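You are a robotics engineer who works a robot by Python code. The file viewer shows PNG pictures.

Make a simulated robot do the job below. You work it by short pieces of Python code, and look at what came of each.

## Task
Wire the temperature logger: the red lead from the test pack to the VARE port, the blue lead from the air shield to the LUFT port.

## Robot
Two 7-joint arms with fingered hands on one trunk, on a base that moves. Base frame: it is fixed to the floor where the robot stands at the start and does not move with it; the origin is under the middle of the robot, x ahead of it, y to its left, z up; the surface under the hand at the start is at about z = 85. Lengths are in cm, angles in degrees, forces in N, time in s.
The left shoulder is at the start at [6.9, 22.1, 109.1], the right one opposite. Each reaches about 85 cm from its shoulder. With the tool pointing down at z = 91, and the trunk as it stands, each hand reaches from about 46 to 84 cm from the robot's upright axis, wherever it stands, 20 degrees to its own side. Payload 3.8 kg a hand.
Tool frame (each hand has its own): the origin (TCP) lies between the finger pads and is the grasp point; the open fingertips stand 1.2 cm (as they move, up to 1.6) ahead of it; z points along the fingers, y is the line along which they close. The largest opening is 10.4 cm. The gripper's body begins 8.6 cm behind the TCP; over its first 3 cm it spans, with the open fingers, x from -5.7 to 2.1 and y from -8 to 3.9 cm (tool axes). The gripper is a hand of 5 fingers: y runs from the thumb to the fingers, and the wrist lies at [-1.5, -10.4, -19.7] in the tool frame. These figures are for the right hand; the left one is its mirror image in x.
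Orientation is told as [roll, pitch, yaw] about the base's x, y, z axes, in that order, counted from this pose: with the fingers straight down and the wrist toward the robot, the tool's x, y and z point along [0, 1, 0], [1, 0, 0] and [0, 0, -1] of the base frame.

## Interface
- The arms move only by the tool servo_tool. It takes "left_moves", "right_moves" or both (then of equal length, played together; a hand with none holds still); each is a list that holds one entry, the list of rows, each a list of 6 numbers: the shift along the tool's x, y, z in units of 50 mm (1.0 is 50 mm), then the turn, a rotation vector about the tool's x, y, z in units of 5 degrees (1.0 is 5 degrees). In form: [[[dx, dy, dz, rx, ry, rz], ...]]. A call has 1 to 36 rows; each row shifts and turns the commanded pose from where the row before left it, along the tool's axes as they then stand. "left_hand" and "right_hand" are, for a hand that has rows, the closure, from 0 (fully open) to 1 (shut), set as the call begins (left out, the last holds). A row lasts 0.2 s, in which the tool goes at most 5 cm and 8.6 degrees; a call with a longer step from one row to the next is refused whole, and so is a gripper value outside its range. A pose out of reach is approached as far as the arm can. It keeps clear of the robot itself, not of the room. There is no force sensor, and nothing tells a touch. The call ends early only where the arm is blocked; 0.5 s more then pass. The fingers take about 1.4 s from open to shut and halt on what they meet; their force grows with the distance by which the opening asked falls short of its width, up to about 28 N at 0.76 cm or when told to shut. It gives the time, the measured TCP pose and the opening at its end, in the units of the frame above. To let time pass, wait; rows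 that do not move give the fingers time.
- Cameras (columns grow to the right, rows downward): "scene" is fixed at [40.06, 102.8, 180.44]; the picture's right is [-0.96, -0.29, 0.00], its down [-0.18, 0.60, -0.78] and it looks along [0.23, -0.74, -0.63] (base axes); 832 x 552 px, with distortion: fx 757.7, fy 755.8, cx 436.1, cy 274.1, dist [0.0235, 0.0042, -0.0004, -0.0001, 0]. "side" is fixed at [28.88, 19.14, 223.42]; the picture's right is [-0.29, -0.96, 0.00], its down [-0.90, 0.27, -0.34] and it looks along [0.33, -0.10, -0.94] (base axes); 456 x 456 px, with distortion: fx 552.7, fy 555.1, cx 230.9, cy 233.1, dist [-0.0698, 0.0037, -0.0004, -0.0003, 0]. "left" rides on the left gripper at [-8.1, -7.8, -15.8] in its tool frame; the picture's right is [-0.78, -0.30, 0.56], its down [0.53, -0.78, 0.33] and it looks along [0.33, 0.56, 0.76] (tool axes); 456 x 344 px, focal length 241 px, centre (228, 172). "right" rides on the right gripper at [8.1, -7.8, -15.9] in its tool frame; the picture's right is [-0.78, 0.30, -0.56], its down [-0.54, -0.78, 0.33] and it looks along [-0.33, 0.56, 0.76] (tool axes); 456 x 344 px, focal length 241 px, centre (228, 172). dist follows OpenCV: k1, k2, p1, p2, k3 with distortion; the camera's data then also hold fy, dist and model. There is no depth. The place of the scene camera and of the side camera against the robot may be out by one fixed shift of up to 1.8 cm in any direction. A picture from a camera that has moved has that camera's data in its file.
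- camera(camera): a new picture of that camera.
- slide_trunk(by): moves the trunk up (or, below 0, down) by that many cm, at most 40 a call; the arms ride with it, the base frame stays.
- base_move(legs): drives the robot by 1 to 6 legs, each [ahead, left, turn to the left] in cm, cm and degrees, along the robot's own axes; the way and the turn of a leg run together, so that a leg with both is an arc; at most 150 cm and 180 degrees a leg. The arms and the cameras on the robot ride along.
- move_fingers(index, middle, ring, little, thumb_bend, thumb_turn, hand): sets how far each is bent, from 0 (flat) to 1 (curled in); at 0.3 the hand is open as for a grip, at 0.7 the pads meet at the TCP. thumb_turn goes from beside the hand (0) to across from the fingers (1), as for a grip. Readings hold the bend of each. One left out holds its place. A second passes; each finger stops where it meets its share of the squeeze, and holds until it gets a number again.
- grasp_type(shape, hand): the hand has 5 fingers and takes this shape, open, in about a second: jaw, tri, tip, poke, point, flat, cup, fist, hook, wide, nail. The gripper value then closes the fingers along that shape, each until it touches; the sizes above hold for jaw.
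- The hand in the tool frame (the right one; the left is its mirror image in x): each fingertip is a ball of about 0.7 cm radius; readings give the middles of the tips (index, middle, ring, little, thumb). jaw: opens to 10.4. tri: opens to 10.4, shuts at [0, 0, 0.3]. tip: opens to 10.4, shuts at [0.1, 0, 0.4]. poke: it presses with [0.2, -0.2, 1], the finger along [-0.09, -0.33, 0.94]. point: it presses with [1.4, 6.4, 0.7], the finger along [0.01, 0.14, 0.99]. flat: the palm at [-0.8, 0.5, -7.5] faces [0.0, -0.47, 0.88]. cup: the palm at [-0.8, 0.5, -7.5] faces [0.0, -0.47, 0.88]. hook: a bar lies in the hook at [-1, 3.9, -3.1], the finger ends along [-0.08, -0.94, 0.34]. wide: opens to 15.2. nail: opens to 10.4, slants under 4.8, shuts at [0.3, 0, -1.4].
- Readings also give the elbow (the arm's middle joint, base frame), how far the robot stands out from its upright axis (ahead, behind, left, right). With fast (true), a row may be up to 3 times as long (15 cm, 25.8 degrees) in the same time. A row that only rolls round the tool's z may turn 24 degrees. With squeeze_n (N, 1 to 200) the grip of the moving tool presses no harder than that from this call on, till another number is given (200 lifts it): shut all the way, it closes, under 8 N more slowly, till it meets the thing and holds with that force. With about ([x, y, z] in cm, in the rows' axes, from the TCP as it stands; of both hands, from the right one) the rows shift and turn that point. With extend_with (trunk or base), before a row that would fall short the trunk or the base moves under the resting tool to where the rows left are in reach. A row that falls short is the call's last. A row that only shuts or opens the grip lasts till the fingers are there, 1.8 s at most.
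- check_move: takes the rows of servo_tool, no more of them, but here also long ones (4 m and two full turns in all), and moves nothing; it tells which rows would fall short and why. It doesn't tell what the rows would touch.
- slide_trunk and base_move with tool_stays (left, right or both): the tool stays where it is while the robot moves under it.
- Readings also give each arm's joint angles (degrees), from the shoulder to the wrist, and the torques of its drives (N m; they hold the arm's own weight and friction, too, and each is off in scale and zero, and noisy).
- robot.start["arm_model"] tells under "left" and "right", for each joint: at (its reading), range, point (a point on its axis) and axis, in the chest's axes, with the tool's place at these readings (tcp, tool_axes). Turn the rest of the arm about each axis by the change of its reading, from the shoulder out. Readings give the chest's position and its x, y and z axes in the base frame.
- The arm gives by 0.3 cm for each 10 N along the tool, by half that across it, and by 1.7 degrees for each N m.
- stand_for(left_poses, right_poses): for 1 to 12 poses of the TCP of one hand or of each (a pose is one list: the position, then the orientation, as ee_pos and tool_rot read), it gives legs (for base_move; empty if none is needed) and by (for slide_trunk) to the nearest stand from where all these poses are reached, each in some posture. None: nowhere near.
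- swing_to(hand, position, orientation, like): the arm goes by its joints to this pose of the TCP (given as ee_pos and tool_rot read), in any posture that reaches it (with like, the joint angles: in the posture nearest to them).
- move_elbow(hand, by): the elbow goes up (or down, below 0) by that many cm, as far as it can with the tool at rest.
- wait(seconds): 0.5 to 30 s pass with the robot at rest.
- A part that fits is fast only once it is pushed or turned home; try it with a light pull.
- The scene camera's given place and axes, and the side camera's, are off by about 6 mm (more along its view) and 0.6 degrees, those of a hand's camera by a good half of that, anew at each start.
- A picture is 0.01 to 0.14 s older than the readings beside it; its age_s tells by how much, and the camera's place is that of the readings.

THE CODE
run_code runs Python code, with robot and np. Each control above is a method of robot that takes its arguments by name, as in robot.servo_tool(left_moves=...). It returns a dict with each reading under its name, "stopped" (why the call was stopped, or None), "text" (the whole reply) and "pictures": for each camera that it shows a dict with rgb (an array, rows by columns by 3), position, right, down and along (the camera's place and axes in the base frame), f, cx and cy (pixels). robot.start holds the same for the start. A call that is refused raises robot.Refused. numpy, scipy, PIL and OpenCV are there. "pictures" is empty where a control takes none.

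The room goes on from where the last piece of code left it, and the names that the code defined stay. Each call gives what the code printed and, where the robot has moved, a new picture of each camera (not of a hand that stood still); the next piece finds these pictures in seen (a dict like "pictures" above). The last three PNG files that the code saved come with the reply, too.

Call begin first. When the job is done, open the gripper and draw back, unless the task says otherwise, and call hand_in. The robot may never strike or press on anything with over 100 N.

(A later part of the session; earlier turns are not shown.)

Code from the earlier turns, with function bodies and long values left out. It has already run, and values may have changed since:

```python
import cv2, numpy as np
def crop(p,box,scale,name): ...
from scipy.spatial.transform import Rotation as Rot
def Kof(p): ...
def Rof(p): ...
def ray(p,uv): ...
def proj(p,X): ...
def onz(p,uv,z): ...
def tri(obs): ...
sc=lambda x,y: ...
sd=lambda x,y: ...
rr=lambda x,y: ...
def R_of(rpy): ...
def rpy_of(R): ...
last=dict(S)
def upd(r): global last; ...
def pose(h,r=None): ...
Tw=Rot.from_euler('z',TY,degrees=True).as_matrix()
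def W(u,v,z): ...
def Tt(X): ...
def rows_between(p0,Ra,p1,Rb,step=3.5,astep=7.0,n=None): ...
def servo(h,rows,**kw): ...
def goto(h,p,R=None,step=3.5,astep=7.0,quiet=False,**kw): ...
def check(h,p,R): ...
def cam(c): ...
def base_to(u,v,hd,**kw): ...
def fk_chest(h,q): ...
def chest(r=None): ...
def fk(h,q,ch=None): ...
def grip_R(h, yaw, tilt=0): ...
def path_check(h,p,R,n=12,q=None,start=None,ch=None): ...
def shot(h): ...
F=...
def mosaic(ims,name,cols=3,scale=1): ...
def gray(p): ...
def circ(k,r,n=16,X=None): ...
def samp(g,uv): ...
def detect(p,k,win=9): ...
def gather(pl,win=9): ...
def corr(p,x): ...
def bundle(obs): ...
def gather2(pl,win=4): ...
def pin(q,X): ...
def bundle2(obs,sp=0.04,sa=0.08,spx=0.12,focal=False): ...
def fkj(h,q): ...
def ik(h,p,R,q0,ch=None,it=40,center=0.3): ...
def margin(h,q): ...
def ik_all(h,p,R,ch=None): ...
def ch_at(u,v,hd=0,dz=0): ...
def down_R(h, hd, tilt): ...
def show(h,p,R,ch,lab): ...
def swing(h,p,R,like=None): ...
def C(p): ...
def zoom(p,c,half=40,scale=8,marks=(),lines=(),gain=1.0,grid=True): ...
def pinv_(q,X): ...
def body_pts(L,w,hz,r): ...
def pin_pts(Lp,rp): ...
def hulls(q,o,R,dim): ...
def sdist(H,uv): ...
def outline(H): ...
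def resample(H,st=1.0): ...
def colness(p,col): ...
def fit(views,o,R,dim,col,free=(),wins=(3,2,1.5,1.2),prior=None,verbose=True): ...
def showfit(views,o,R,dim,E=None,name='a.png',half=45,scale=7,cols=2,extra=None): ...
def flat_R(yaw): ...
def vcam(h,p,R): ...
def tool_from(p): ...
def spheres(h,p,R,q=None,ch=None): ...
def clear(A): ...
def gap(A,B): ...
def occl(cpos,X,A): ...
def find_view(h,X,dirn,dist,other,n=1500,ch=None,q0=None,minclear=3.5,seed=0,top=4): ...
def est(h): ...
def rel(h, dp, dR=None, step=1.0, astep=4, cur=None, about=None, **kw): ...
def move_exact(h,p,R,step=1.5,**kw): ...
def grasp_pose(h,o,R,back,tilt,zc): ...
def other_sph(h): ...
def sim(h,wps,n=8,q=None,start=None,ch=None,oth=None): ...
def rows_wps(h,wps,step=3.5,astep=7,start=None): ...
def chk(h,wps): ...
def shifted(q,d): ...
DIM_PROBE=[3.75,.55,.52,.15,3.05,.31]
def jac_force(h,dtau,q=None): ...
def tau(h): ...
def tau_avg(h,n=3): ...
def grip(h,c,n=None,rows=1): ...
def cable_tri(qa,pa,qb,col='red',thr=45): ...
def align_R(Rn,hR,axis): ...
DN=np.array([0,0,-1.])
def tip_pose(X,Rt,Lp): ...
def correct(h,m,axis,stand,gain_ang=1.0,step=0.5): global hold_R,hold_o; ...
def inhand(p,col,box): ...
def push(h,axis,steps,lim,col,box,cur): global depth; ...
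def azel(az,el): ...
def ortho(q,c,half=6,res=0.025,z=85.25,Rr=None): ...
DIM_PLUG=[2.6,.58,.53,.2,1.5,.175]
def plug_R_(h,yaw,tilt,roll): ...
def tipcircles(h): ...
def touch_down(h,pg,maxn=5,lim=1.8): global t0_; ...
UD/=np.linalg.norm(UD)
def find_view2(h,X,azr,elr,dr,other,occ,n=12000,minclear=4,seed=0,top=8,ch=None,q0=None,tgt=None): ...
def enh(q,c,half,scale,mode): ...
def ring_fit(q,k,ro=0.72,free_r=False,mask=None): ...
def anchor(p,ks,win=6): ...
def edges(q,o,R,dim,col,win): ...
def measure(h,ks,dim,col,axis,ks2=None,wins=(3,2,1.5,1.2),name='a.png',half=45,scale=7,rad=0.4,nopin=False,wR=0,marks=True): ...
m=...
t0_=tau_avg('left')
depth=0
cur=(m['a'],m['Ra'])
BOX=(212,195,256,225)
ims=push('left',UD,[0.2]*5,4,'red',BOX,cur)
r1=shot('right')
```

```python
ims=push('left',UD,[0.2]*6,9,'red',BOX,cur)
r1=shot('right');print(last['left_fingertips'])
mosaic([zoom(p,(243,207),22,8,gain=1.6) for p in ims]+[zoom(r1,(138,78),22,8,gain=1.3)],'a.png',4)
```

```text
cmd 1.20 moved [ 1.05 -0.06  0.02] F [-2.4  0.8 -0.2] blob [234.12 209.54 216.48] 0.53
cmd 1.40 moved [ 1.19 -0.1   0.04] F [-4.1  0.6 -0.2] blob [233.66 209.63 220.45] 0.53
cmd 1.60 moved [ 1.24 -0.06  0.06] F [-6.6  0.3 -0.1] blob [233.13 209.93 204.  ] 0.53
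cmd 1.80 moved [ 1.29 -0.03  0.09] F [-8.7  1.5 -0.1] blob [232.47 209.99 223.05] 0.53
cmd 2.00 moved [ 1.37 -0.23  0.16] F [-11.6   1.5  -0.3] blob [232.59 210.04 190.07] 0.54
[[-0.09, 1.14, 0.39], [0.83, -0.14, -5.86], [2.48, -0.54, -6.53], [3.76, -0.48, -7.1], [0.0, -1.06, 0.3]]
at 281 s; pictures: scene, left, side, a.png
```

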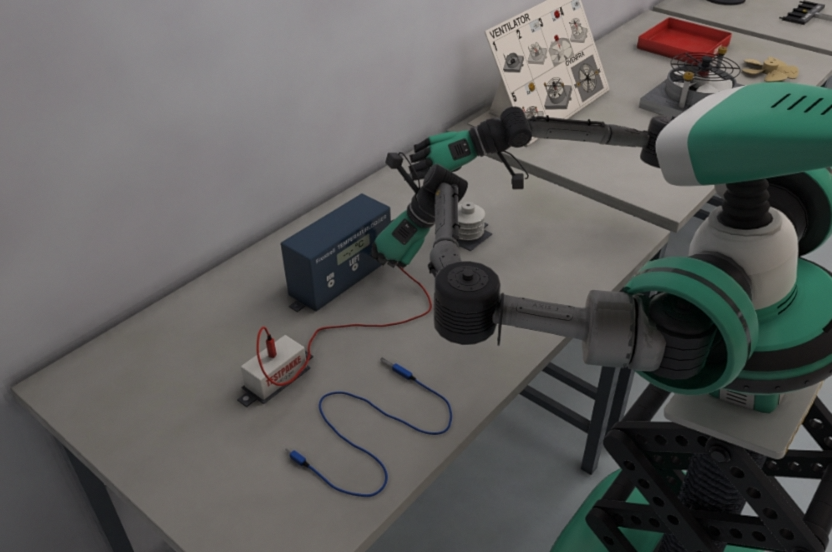

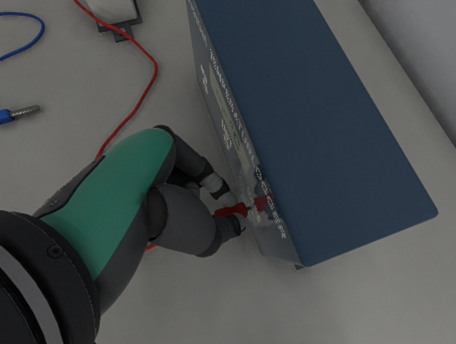

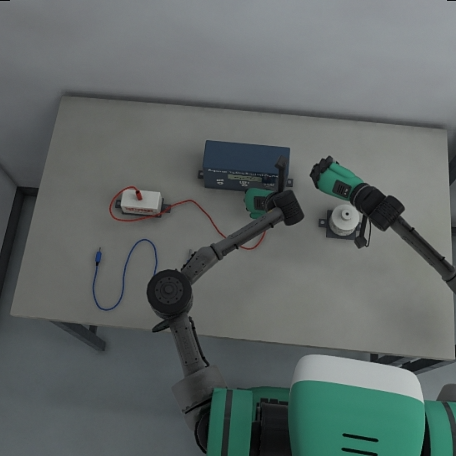

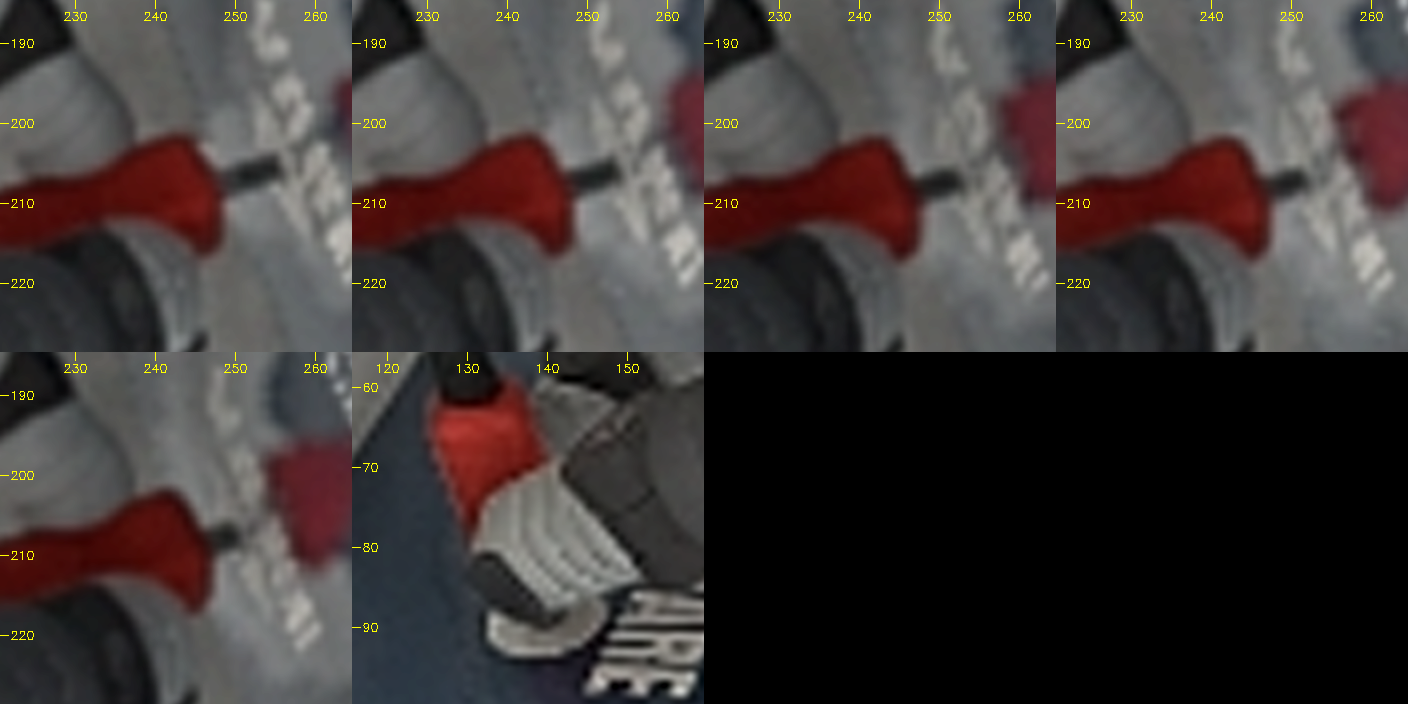

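```python
ims=push('left',UD,[0.18]*3,19,'red',BOX,cur)
r1=shot('right');print(last['left_fingertips'])
mosaic([zoom(p,(243,207),18,10,gain=1.6) for p in ims]+[zoom(r1,(138,78),18,10,gain=1.3)],'a.png',4)
```

```text
cmd 2.18 moved [ 1.74 -0.11 -0.02] F [-9.2  1.6 -1.1] blob [236.91 208.69 192.93] 0.53
cmd 2.36 moved [ 1.77 -0.11 -0.03] F [-11.2   1.4  -0.6] blob [236.4  208.85 212.1 ] 0.53
cmd 2.54 moved [ 1.9  -0.06  0.04] F [-15.4   1.   -0.6] blob [236.21 209.01 228.6 ] 0.54
[[-0.09, 1.14, 0.39], [0.83, -0.14, -5.86], [2.48, -0.54, -6.53], [3.76, -0.48, -7.1], [-0.03, -0.95, 0.3]]
at 285 s; pictures: scene, left, side, a.png
```

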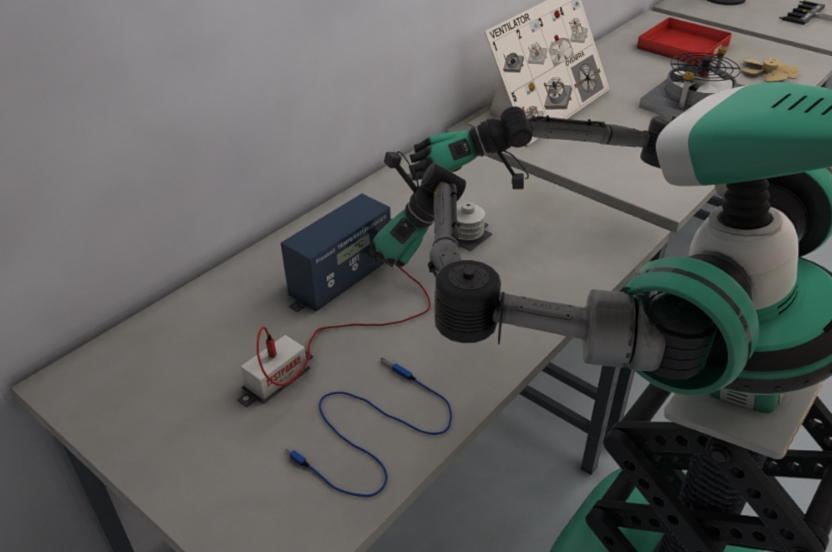

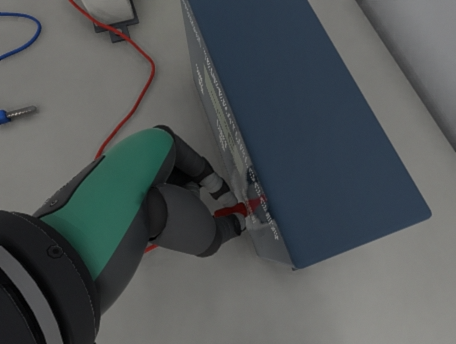

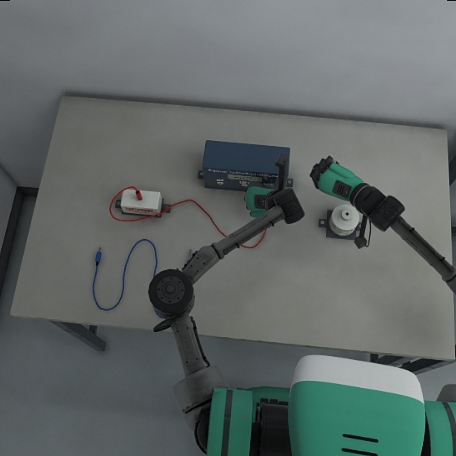

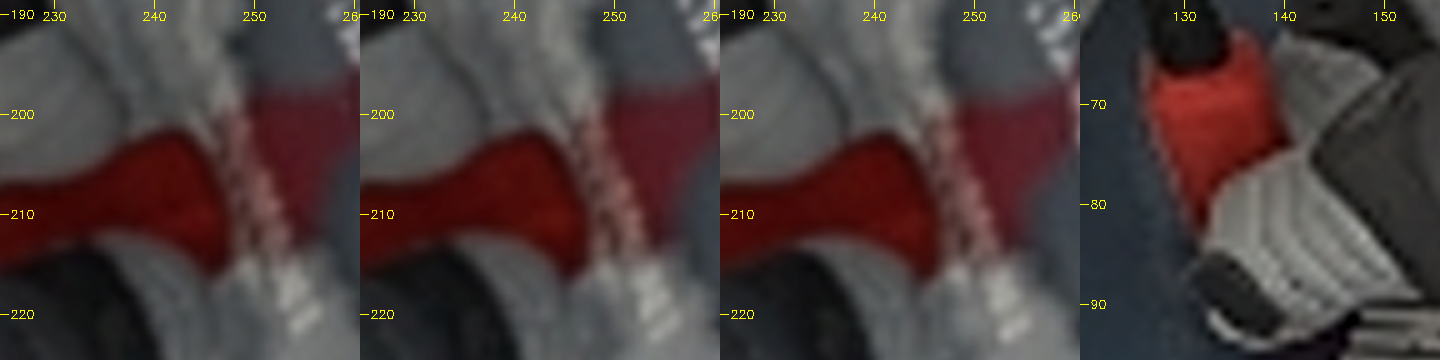

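```python
def stepF(h,d,axis):
    global depth
    rel(h,axis*d,cur=cur,step=0.25);depth+=d;Fv=jac_force(h,tau_avg(h,2)-t0_);print('cmd %.2f'%depth,'F',Fv.round(1),last[h+'_width']);return Fv
ax=Tt(UD)
stepF('left',-0.6,UD)
for i in range(5):
    Fv=stepF('left',-0.12,UD)
    if Fv@ax>1.5: break
lp=shot('left');rp=shot('right')
stepF('left',0.5,UD);lq=shot('left');rq=shot('right')
stepF('left',-0.33,UD)
mosaic([zoom(lp,(243,207),18,10,gain=1.6),zoom(lq,(243,207),18,10,gain=1.6),zoom(rp,(138,78),18,10,gain=1.3),zoom(rq,(138,78),18,10,gain=1.3)],'a.png',4)
```

```text
cmd 1.94 F [-3.   0.3 -0.5] 0.53
cmd 1.82 F [ 1.   0.6 -0.9] 0.62
cmd 1.70 F [-0.3  0.1 -2.4] 0.6
cmd 1.58 F [ 3.9 -0.8 -0.5] 0.56
cmd 2.08 F [-5.   1.9 -0.3] 0.59
cmd 1.75 F [1.4 0.3 0.3] 0.55
at 295 s; pictures: scene, side, a.png
```

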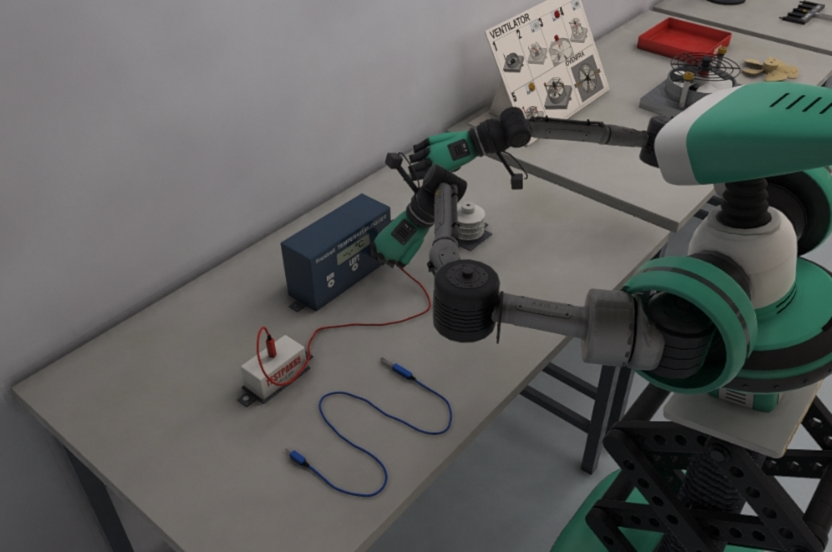

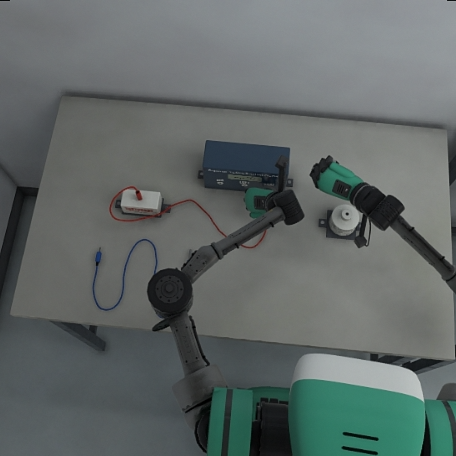

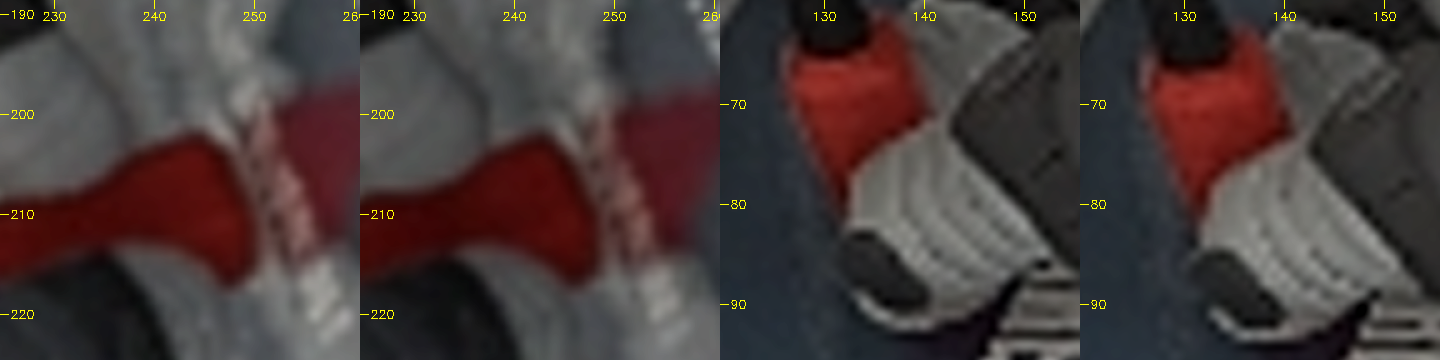

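```python
stepF('left',0.12,UD)
grip('left',0.72,None,3)
rel('left',W(-0.8,-0.6,3.5),step=0.7)
l1=shot('left');r1=shot('right')
Rpl=m['R']
ql,qr=anchor(l1,['LUFT']),shifted(C(r1),(0.9,0.6))
mosaic([zoom(q,proj(q,F['VARE']-UD),30,10,gain=g,lines=[outline(hulls(q,F['VARE'],Rpl,DIM_PLUG)[0])]) for q,g in[(ql,1.6),(qr,1.3)]],'a.png',2)
```

```text
cmd 1.87 F [-1.   1.  -1.2] 0.54
left width 2.68 [0.07, 2.24, 0.36] [-0.05, -2.22, 0.28] [0.58, 0.93, 0.95, 0.96, 0.6, 1.0]
left anchor shift [[0.68, 1.98]]
at 300 s; pictures: scene, left, side, a.png
```

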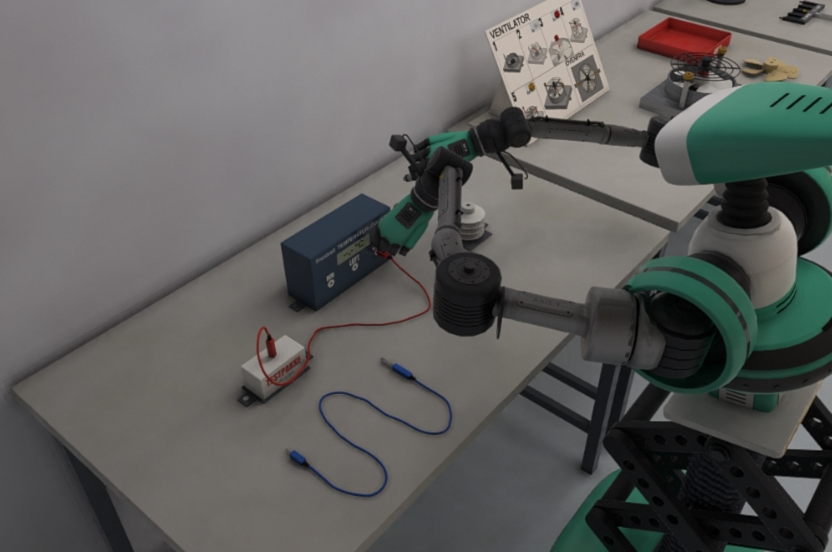

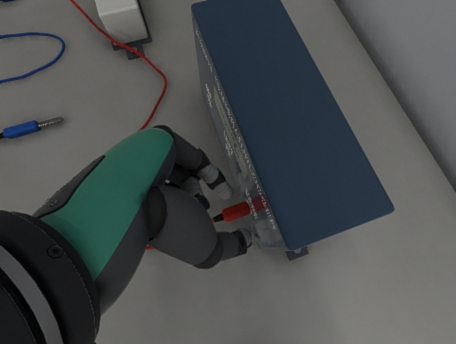

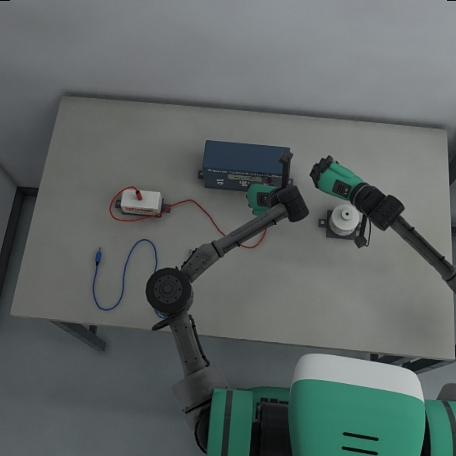

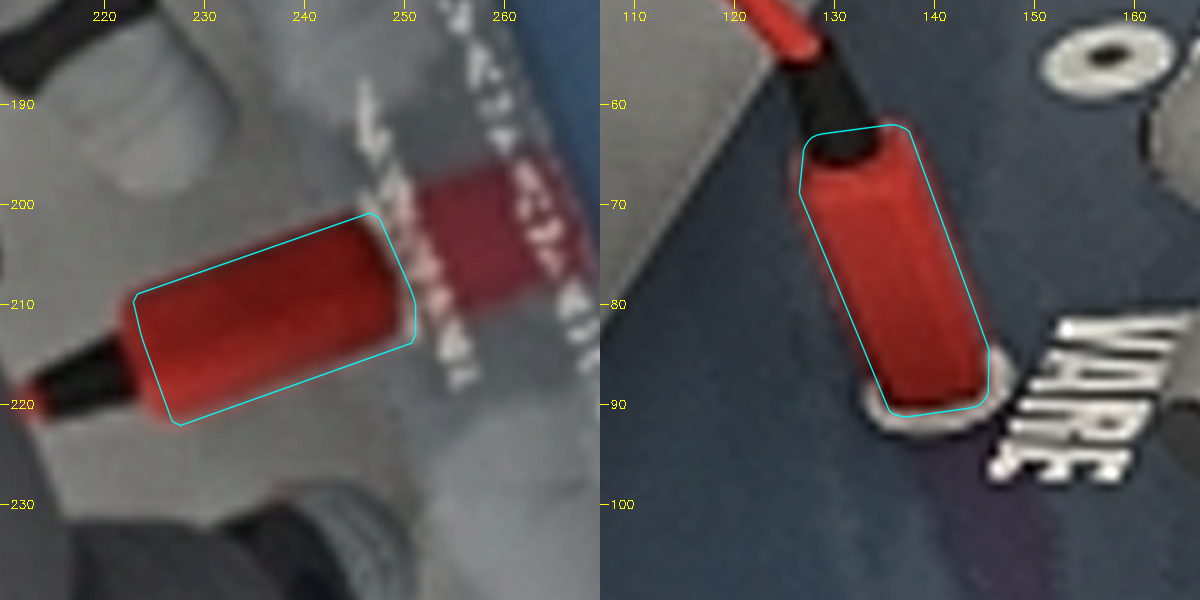

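```python
w=[(W(82,3,104),Tw@R_of((-45,-10,72))),(W(74,-6,108),Tw@R_of((-20,-5,35))),(W(62,-8,110),Tw@R_of((0,0,5)))]
sim('right',w)
for p,R in w: goto('right',p,R,step=2.5,astep=6)
w=[(W(76,25,97),plug_R_('left',345,28,-15)),(W(68,32,102),plug_R_('left',290,10,-5))]
sim('left',w)
for p,R in w: goto('left',p,R,step=2,astep=6)
lA=shot('left')
bp=W(61,43.3,85.55)
for bu,bv in [(-2,24),(-6,24),(-6,30),(-10,28)]:
    ch=ch_at(bu,bv)
    for tilt in(30,35):
        out=[]
        for dz in(5,0):
            q,e=ik('left',W(59.5,43.3,86+dz),grip_R('left',0,tilt),[85,22,-70,86,34,-100,150],ch);out.append((round(float(e),2),round(margin('left',q)),q.round().astype(int).tolist(),round(fk('left',q,ch)[2][3][2])))
        print(bu,bv,tilt,out)
```

```text
sim [ 82.   3. 104.] ikerr 0.00 margin 48 |q6| 37 gap 5.7 {'table': 13.1, 'logger': 7.8, 'pack': 40.8, 'shield': 7.6, 'wall': 22.7, 'board': 27.4, 'fan': 17.2} [ 93.  39. -66.  96.  59. -51. -24.]
  sim [ 74.  -6. 108.] ikerr 0.00 margin 33 |q6| 55 gap 9.4 {'table': 15.0, 'logger': 16.5, 'pack': 49.3, 'shield': 10.5, 'wall': 25.3, 'board': 26.8, 'fan': 16.4} [104.  46. -65. 102.  66. -82.  13.]
  sim [ 62.  -8. 110.] ikerr 0.00 margin 21 |q6| 83 gap 16.0 {'table': 19.9, 'logger': 27.4, 'pack': 59.3, 'shield': 15.8, 'wall': 31.5, 'board': 26.4, 'fan': 16.6} [119.  58. -71. 118.  83. -94.  54.]
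right at [ 81.98   3.12 104.05] err [-0.02  0.12  0.05] ang err 0.39 w 3.28 q [94.0, 38.9, -67.1, 95.6, 59.5, -50.1, -23.4]
right at [ 73.93  -5.96 108.06] err [-0.07  0.04  0.06] ang err 0.22 w 3.28 q [102.2, 45.3, -61.9, 102.4, 65.0, -83.2, 11.9]
right at [ 61.71  -7.98 109.75] err [-0.29  0.02 -0.25] ang err 0.14 w 3.28 q [104.8, 54.9, -55.3, 118.9, 77.3, -101.5, 53.3]
  sim [76. 25. 97.] ikerr 0.00 margin 19 |q6| 93 gap 19.6 {'table': 7.7, 'logger': 1.9, 'pack': 23.9, 'shield': 13.5, 'wall': 26.9, 'board': 51.1, 'fan': 67.7} [110.  41. -89.  99.  64. -94. 143.]
  sim [ 68.  32. 102.] ikerr 0.00 margin 23 |q6| 85 gap 20.3 {'table': 11.2, 'logger': 6.2, 'pack': 21.5, 'shield': 16.4, 'wall': 31.0, 'board': 55.0, 'fan': 71.9} [115.  63. -84. 112.  76. -85.  72.]
left at [76.03 25.01 96.64] err [ 0.03  0.01 -0.36] ang err 0.23 w 2.68 q [109.7, 41.3, -89.1, 99.2, 63.4, -93.7, 143.0]
left at [ 67.84  31.86 102.14] err [-0.16 -0.14  0.14] ang err 0.33 w 2.68 q [116.4, 63.5, -85.4, 112.4, 75.8, -84.2, 72.0]
-2 24 30 [(0.0, 7, [101, 35, -92, 97, 47, -108, 156], 109), (0.0, 5, [86, 34, -81, 96, 34, -110, 153], 103)]
-2 24 35 [(0.0, 3, [91, 36, -82, 100, 35, -112, 155], 105), (0.0, 3, [74, 33, -69, 99, 18, -112, 148], 98)]
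-6 24 30 [(0.0, 9, [98, 30, -88, 86, 43, -106, 150], 108), (0.0, 9, [85, 29, -79, 85, 31, -106, 147], 102)]
-6 24 35 [(0.0, 7, [90, 31, -79, 90, 31, -108, 149], 104), (0.0, 8, [75, 28, -68, 88, 17, -107, 144], 98)]
-6 30 30 [(0.0, 8, [100, 21, -91, 80, 46, -107, 154], 108), (0.0, 7, [87, 19, -81, 79, 32, -108, 150], 102)]
-6 30 35 [(0.0, 5, [92, 22, -81, 84, 32, -110, 153], 105), (0.0, 5, [77, 19, -69, 82, 15, -110, 146], 98)]
-10 28 30 [(0.0, 12, [97, 18, -85, 69, 39, -103, 145], 107), (0.0, 13, [86, 17, -77, 68, 27, -102, 143], 102)]
-10 28 35 [(0.0, 10, [89, 19, -76, 74, 27, -105, 145], 104), (0.0, 12, [79, 17, -68, 72, 15, -103, 142], 99)]
at 309 s; pictures: scene, right, left, side
```

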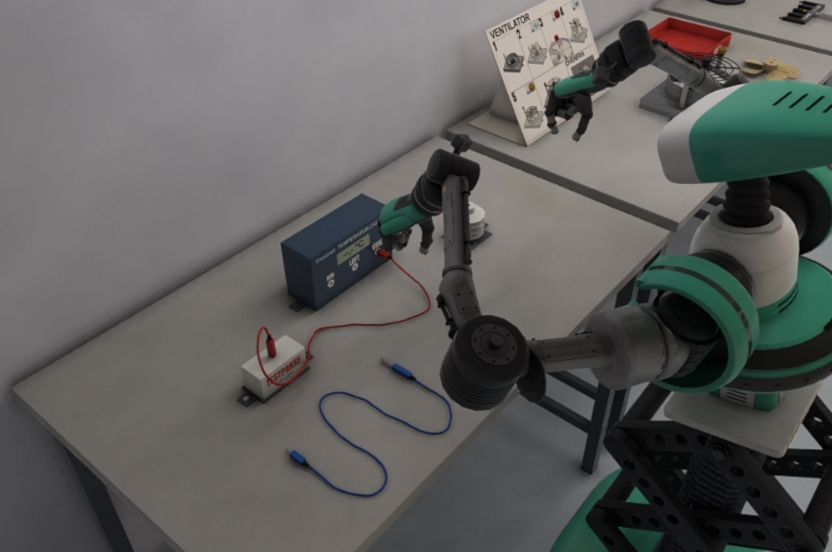

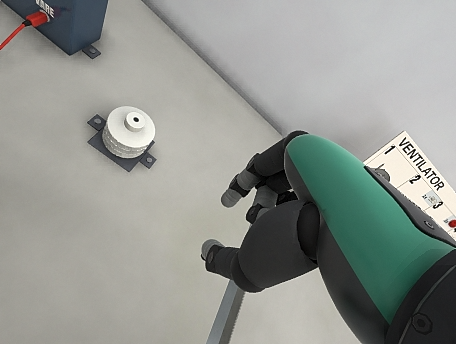

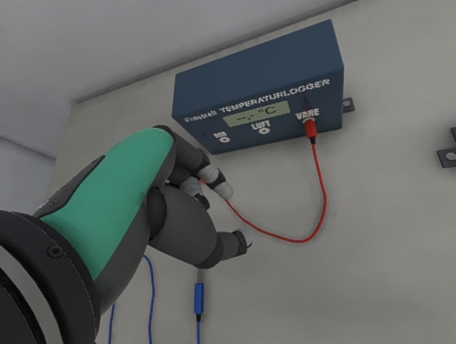

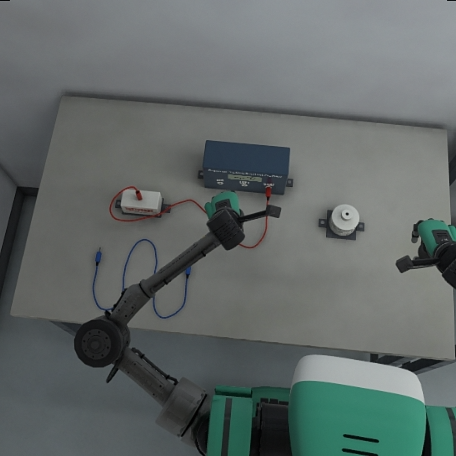

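```python
for bu,bv,dz in [(2,10,0),(-2,12,0),(-6,14,0),(0,14,8),(-3,16,8)]:
    ch=ch_at(bu,bv,0,dz)
    for tilt in(33,):
        out=[]
        for z in(5,0):
            q,e=ik('left',W(59.5,43.3,86+z),grip_R('left',0,tilt),[85,22,-70,86,34,-100,150],ch);out.append((round(float(e),2),round(margin('left',q)),q.round().astype(int).tolist(),round(fk('left',q,ch)[2][3][2])))
        print(bu,bv,dz,tilt,out)
```

```text
2 10 0 33 [(0.0, 11, [84, 62, -73, 114, 35, -104, 145], 105), (0.0, 13, [69, 59, -65, 113, 26, -102, 144], 101)]
-2 12 0 33 [(0.0, 12, [87, 53, -75, 104, 34, -103, 143], 105), (0.0, 14, [73, 51, -67, 103, 25, -101, 142], 100)]
-6 14 0 33 [(0.0, 14, [88, 45, -76, 93, 32, -101, 141], 104), (0.0, 15, [76, 43, -68, 92, 24, -100, 140], 100)]
0 14 8 33 [(0.0, 11, [65, 49, -62, 106, 19, -104, 144], 105), (0.0, 15, [52, 44, -54, 102, 9, -100, 141], 101)]
-3 16 8 33 [(0.0, 12, [68, 42, -64, 98, 18, -103, 142], 105), (0.0, 16, [56, 38, -55, 94, 8, -99, 139], 101)]
at 309 s; pictures: none, as the robot has not moved
```

```python
base_to(-4,13,0)
print(Tt(pose('left')[0]),Tt(pose('right')[0]))
w=[(W(56,40,99),plug_R_('left',315,15,0)),(W(59,42,92),grip_R('left',355,30))]
sim('left',w);t=chk('left',w)
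vs=[]
for p,R in w: goto('left',p,R,step=2,astep=5,left_hand=0.72);vs.append(shot('left'));print(Tt(last['left_elbow']))
V=[C(p) for p in vs]
o,R,dim,E=fit(V,W(61.6,43.5,85.56),flat_R(0),DIM_PROBE,'blue',wins=(6,4,2,1.5,1.2),prior=lambda o2,R2,d:np.r_[R2[2,:2]*300,(o2[2]-85.56)*30])
print(Tt(o),Tt(R[:,0]));showfit(V,o,R,dim,None,half=50,scale=6)
```

```text
base [-5.05 12.86] 0.40000000000000213
[ 49.1   35.93 102.26] [ 42.91  -3.84 109.95]
  sim [56. 40. 99.] ikerr 0.00 margin 29 |q6| 84 gap 23.7 {'table': 12.8, 'logger': 23.8, 'pack': 21.2, 'shield': 35.6, 'wall': 48.2, 'board': 70.3, 'fan': 80.9} [109.  58. -86. 104.  59. -86.  94.]
  sim [59. 42. 92.] ikerr 0.00 margin 18 |q6| 87 gap 27.9 {'table': 5.8, 'logger': 22.9, 'pack': 16.7, 'shield': 32.4, 'wall': 47.9, 'board': 70.3, 'fan': 79.8} [ 99.  49. -88.  98.  42. -97. 141.]
  check: every row is in reach
left at [56.15 40.14 98.7 ] err [ 0.15  0.14 -0.3 ] ang err 0.47 w 2.68 q [111.3, 58.1, -88.7, 103.7, 60.2, -85.1, 94.6]
[ 19.46  58.53 112.65]
left at [59.12 42.04 92.31] err [0.12 0.04 0.31] ang err 0.17 w 2.68 q [103.2, 48.9, -93.4, 98.2, 45.2, -95.9, 142.9]
[ 23.06  55.42 110.01]
fit med|res| 0.37 [[54, 33], [69, 39]]
[62.05 43.71 85.56] [ 1.   -0.01  0.  ]
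at 315 s; pictures: scene, right, left, side, a.png
```

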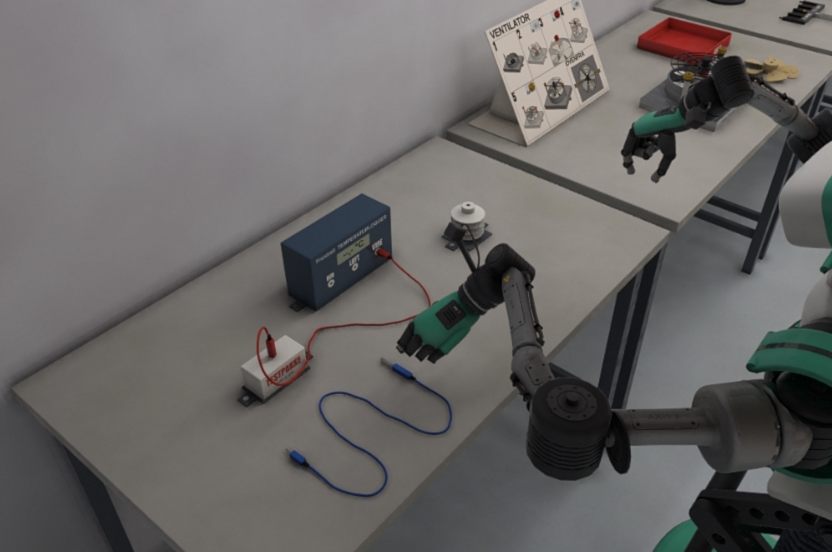

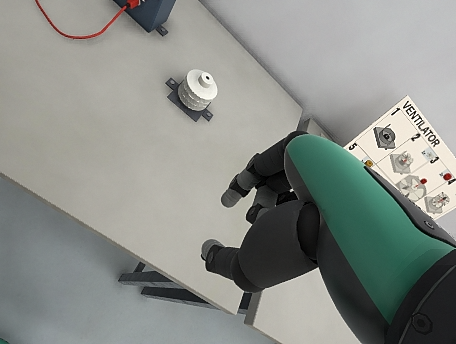

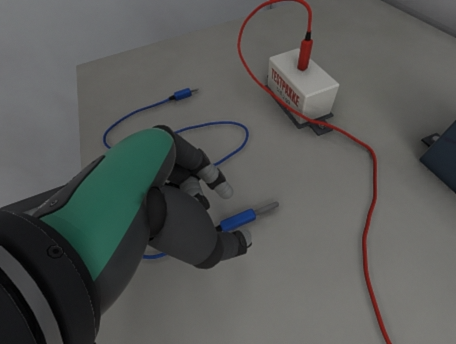

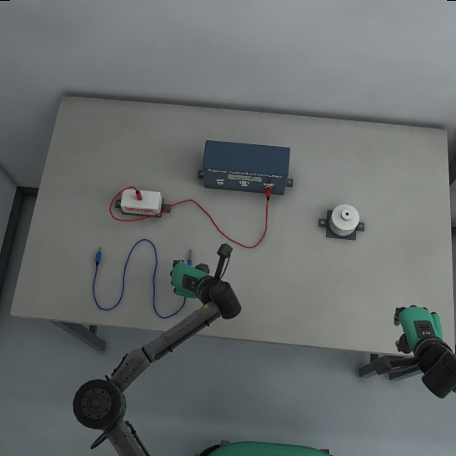

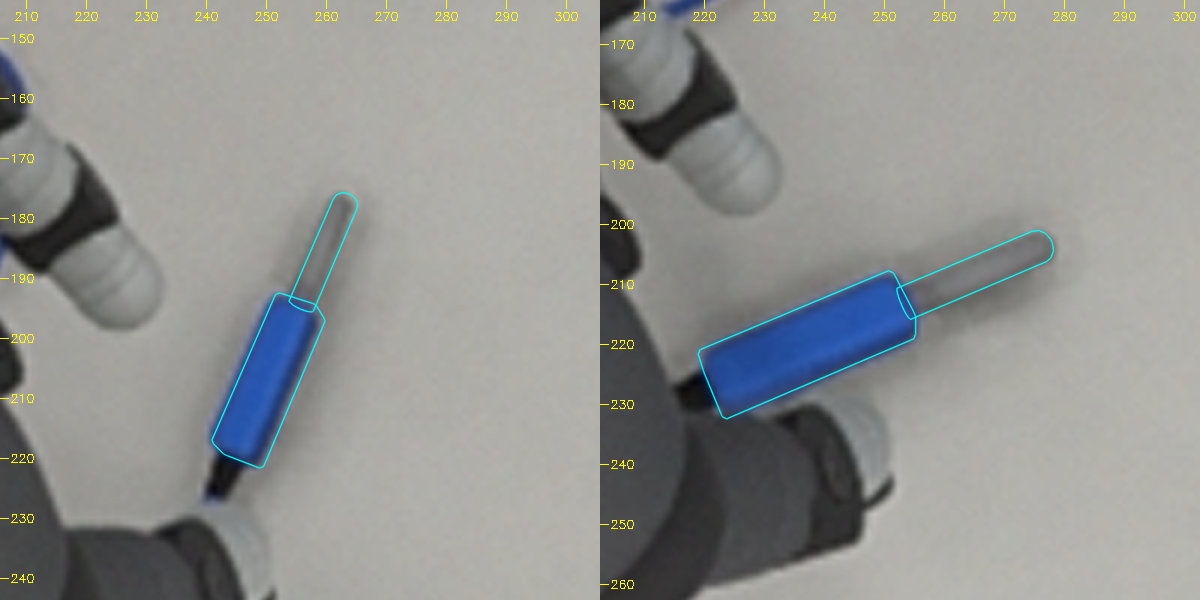

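```python
probe_o,probe_R=o.copy(),R.copy()
pg,Rg=grasp_pose('left',probe_o,probe_R,1.9,34,85.88)
l1=move_exact('left',pg+[0,0,2],Rg,step=1.0)
o,R,dim,E=fit([C(l1)],probe_o,probe_R,DIM_PROBE,'blue',prior=lambda o2,R2,d:np.r_[R2[2,:2]*300,(o2[2]-85.56)*100]);print(Tt(o),Tt(R[:,0]))
probe_o,probe_R=(o+probe_o)/2,R.copy()
pg,Rg=grasp_pose('left',probe_o,probe_R,1.9,34,85.88)
l2=move_exact('left',pg+[0,0,0.3],Rg,step=0.5)
print(last['left_joint angles'],Tt(last['left_elbow']))
mosaic([zoom(l,(245,215),45,7,gain=1.6,lines=[outline(H) for H in hulls(C(l),probe_o,probe_R,DIM_PROBE)]) for l in(l1,l2)],'a.png',2)
```

```text
left cam-pose [59.77 43.74 87.81] err [-0.16  0.01 -0.32] ang [ 0.4  -0.16 -0.05] ee err [-0.16  0.12 -0.26]
fit med|res| 0.10 [[68, 32]]
[62.22 43.63 85.56] [ 1. -0.  0.]
left cam-pose [60.1  43.62 86.55] err [ 0.08 -0.06  0.12] ang [-0.2   0.    0.19] ee err [0.   0.1  0.11]
[97.5, 47.7, -96.3, 94.5, 39.1, -91.6, 152.3] [ 23.62  54.97 107.64]
at 318 s; pictures: scene, left, side, a.png
```

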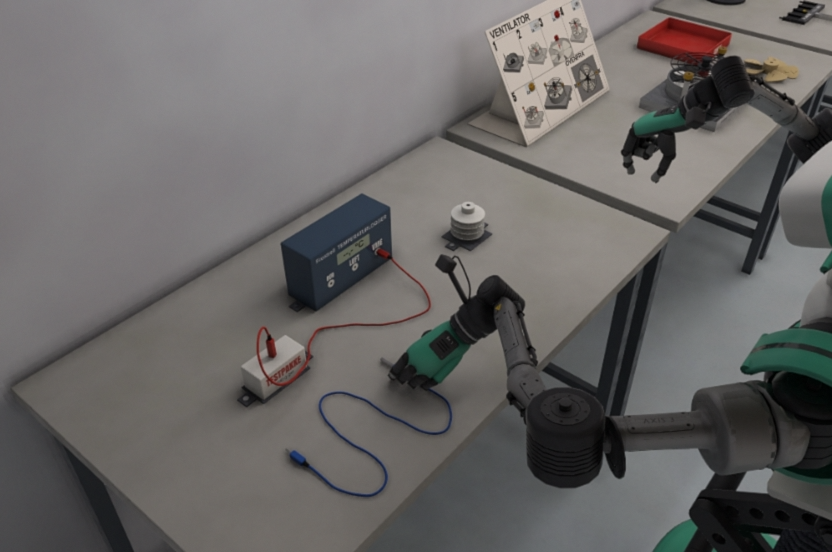

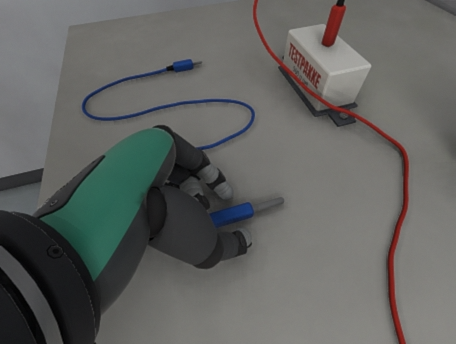

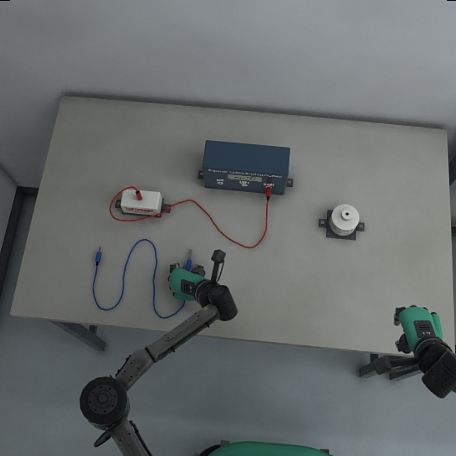

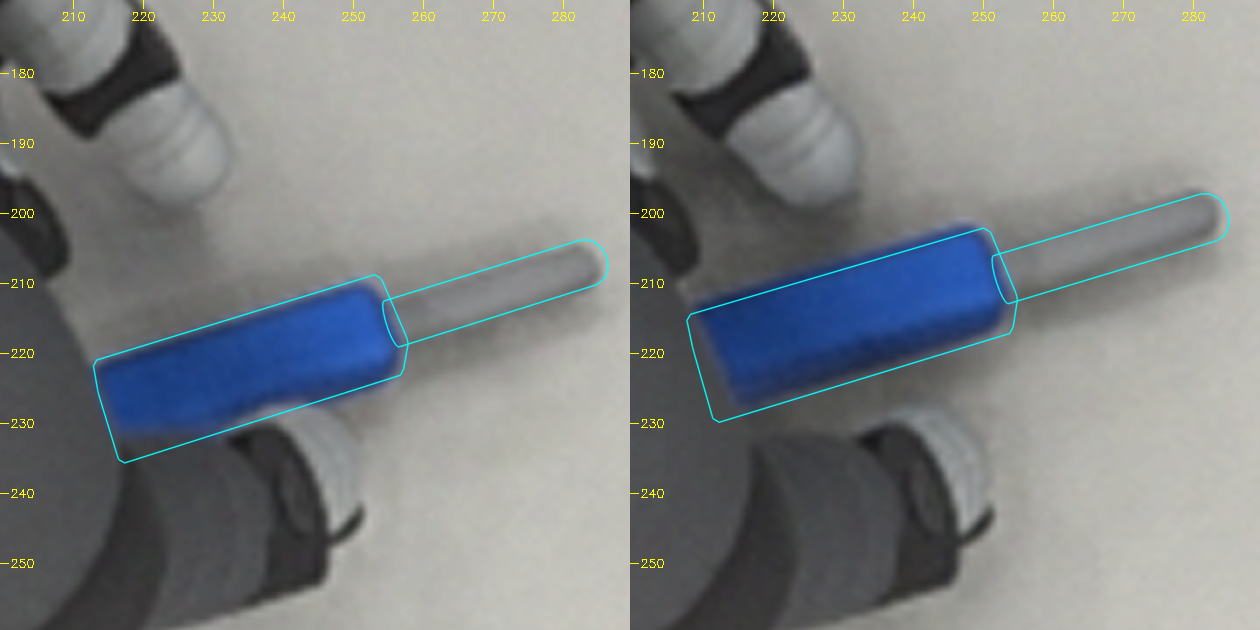

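```python
rel('left',W(-0.1,0.1,-0.08))
l0=touch_down('left',pg)
grip('left',1.0,6,4);l1=shot('left')
grip('left',1.0,22,4);l2=shot('left')
print(jac_force('left',tau_avg('left',2)-t0_))
a,Ra=tool_from(l2)
o,R,dim,E=fit([C(l2)],probe_o,probe_R,DIM_PROBE,'blue',prior=lambda o2,R2,d:np.r_[R2[2,:2]*300,(o2[2]-85.56)*100])
hold_o,hold_R=Ra.T@(o-a),Ra.T@R;print(hold_o,hold_R[:,0])
rel('left',[0,0,4],step=0.6)
l3=shot('left');a,Ra=tool_from(l3);print(last['left_width'])
mosaic([zoom(l,(245,212),45,5,gain=1.6) for l in(l0,l2)]+[zoom(l3,(245,212),45,5,gain=1.6,lines=[outline(H) for H in hulls(C(l3),a+Ra@hold_o,Ra@hold_R,DIM_PROBE)])],'a.png',3)
```

```text
[0.05 0.06 0.39] F [ 0.1   0.33 -0.25] [0.07, 2.24, 0.36] [-0.05, -2.22, 0.28] 2.68
[ 0.03 -0.02  0.19] F [ 0.1   0.05 -0.12] [0.07, 2.24, 0.36] [-0.05, -2.22, 0.28] 2.68
[-0.05 -0.06  0.16] F [0.35 0.02 0.55] [0.07, 2.24, 0.36] [0.02, -2.19, 0.21] 2.94
[-0.15  0.04  0.06] F [0.54 0.33 2.99] [0.02, 2.28, 0.29] [-0.13, -2.37, 0.37] 3.03
left width 0.73 [-0.08, 1.09, 0.36] [-0.06, -1.26, 0.26] [0.66, 0.93, 0.96, 0.97, 0.66, 1.0]
left width 0.51 [-0.15, 0.88, 0.46] [-0.1, -1.11, 0.35] [0.67, 1.0, 1.0, 1.0, 0.67, 1.0]
[-0.22  0.05  3.51]
fit med|res| 0.19 [[57, 45]]
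[-1.44 -0.04  1.69] [-0.83 -0.02  0.56]
0.47
at 331 s; pictures: scene, left, side, a.png
```

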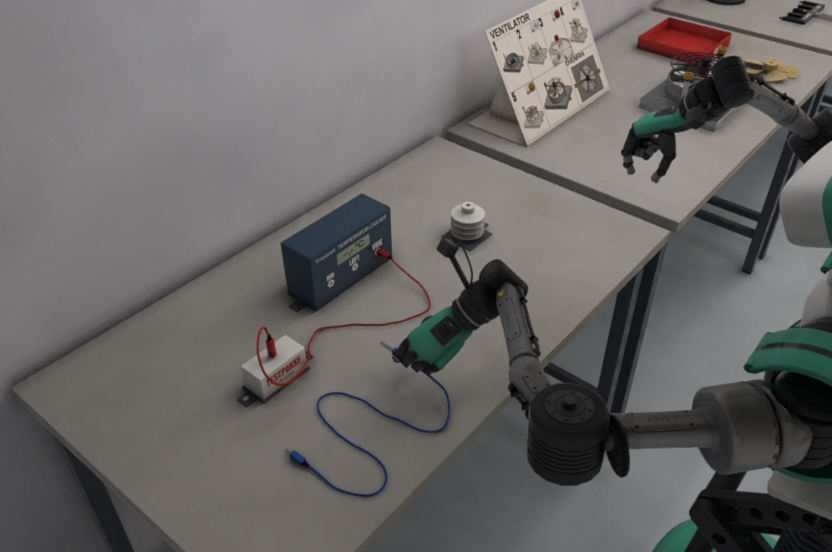

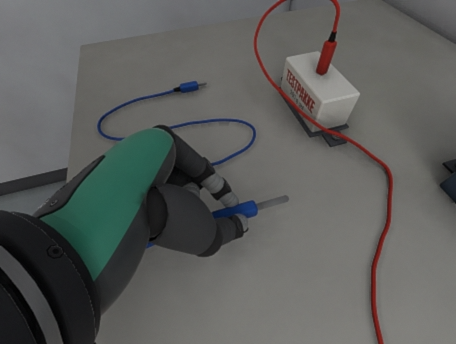

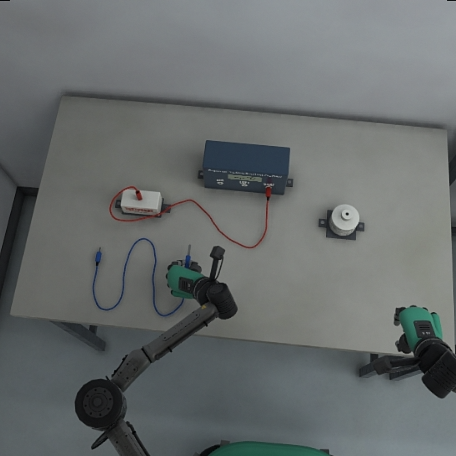

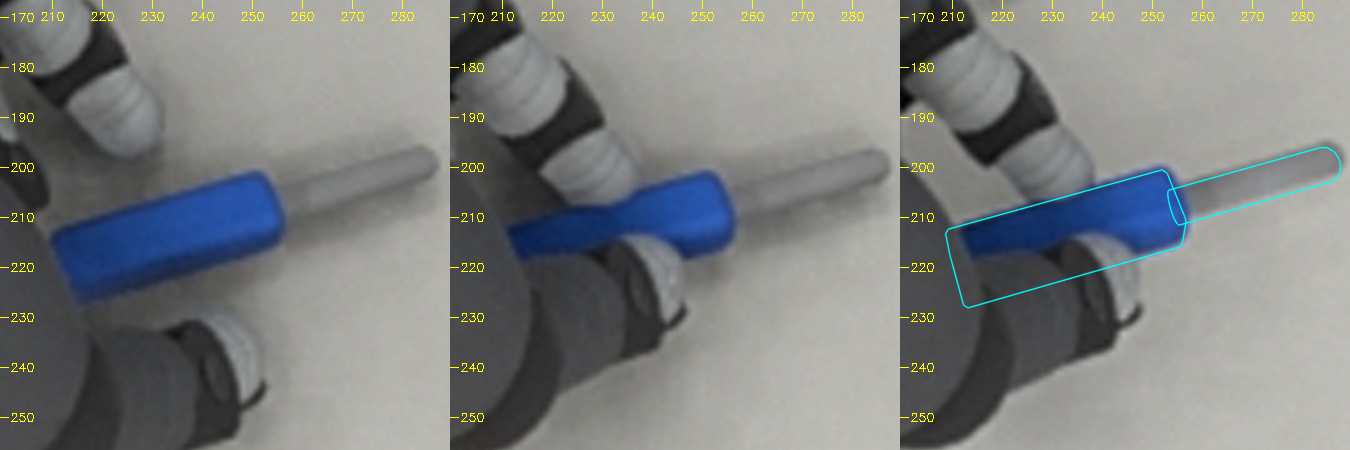

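```python
w=[(W(59,40,93),plug_R_('left',315,25,0)),(W(60,33,96),plug_R_('left',265,10,0))]
sim('left',w)
for p,R in w: goto('left',p,R,step=1.2,astep=4)
goto('right',W(42,-14,110),Tw@R_of((0,0,5)),step=2.5)
base_to(14,15,0,tool_stays='left')
print(Tt(pose('left')[0]),last['left_joint angles'],Tt(pose('right')[0]),last['left_width'])
Ri=align_R(down_R('left',-15,34),hold_R,DN)
w=[(W(63,24,100),grip_R('left',205,0)@Rot.from_euler('y',0,degrees=True).as_matrix()),(W(67,14,102),Ri),(W(70,0,102.5),Ri),(tip_pose(F['shield']+[0,0,3],Ri,3.05),Ri),(tip_pose(F['shield']-[0,0,3],Ri,3.05),Ri)]
sim('left',w)
```

```text
sim [59. 40. 93.] ikerr 0.00 margin 23 |q6| 72 gap 30.8 {'table': 4.4, 'logger': 20.7, 'pack': 15.3, 'shield': 33.4, 'wall': 45.7, 'board': 72.0, 'fan': 81.2} [ 95.  61. -82. 104.  50. -72. 101.]
  sim [60. 33. 96.] ikerr 0.00 margin 41 |q6| 65 gap 27.7 {'table': 7.2, 'logger': 18.0, 'pack': 16.9, 'shield': 26.2, 'wall': 42.8, 'board': 67.8, 'fan': 78.8} [ 97.  50. -75.  89.  74. -66.  37.]
left at [59.25 39.91 92.87] err [ 0.25 -0.09 -0.13] ang err 0.17 w 0.48 q [105.3, 60.7, -93.2, 103.3, 52.7, -67.9, 103.6]
left at [59.91 33.02 95.98] err [-0.09  0.02 -0.02] ang err 0.30 w 0.48 q [108.6, 51.4, -90.6, 88.8, 80.9, -59.2, 38.7]
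right at [ 41.76 -14.06 109.64] err [-0.24 -0.06 -0.36] ang err 0.10 w 3.28 q [98.3, 73.3, -49.2, 120.2, 83.7, -95.1, 39.0]
base [14.8  14.94] 0.10000000000000142
[60.13 32.97 95.99] [112.2, 77.2, -89.1, 134.9, 74.1, -67.5, 60.6] [ 60.77 -12.18 109.66] 0.46
  sim [ 63.  24. 100.] ikerr 0.00 margin 11 |q6| 64 gap 28.6 {'table': 10.3, 'logger': 15.6, 'pack': 21.5, 'shield': 17.4, 'wall': 38.7, 'board': 56.4, 'fan': 70.9} [102.  54. -74. 111. 101. -69.  -7.]
  sim [ 67.  14. 102.] ikerr 0.00 margin 21 |q6| 41 gap 21.7 {'table': 14.0, 'logger': 16.0, 'pack': 28.2, 'shield': 11.0, 'wall': 39.2, 'board': 48.5, 'fan': 62.0} [ 92.  50. -71. 123.  71. -41. -46.]
  sim [ 70.    0.  102.5] ikerr 0.00 margin 23 |q6| 42 gap 8.1 {'table': 14.1, 'logger': 16.3, 'pack': 23.4, 'shield': 8.8, 'wall': 36.6, 'board': 34.5, 'fan': 48.0} [ 94.  21. -74. 103.  58. -46. -36.]
  sim [ 75.17   4.46 101.16] ikerr 0.00 margin 42 |q6| 41 gap 8.8 {'table': 13.7, 'logger': 14.2, 'pack': 23.2, 'shield': 7.3, 'wall': 31.4, 'board': 34.7, 'fan': 48.5} [ 92.  26. -73.  97.  68. -41. -51.]
  sim [75.17  4.46 95.16] ikerr 0.00 margin 47 |q6| 37 gap 14.2 {'table': 9.1, 'logger': 12.9, 'pack': 22.2, 'shield': 1.3, 'wall': 31.4, 'board': 36.7, 'fan': 52.4} [ 85.  27. -74.  97.  62. -37. -51.]
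at 344 s; pictures: scene, right, left, side
```

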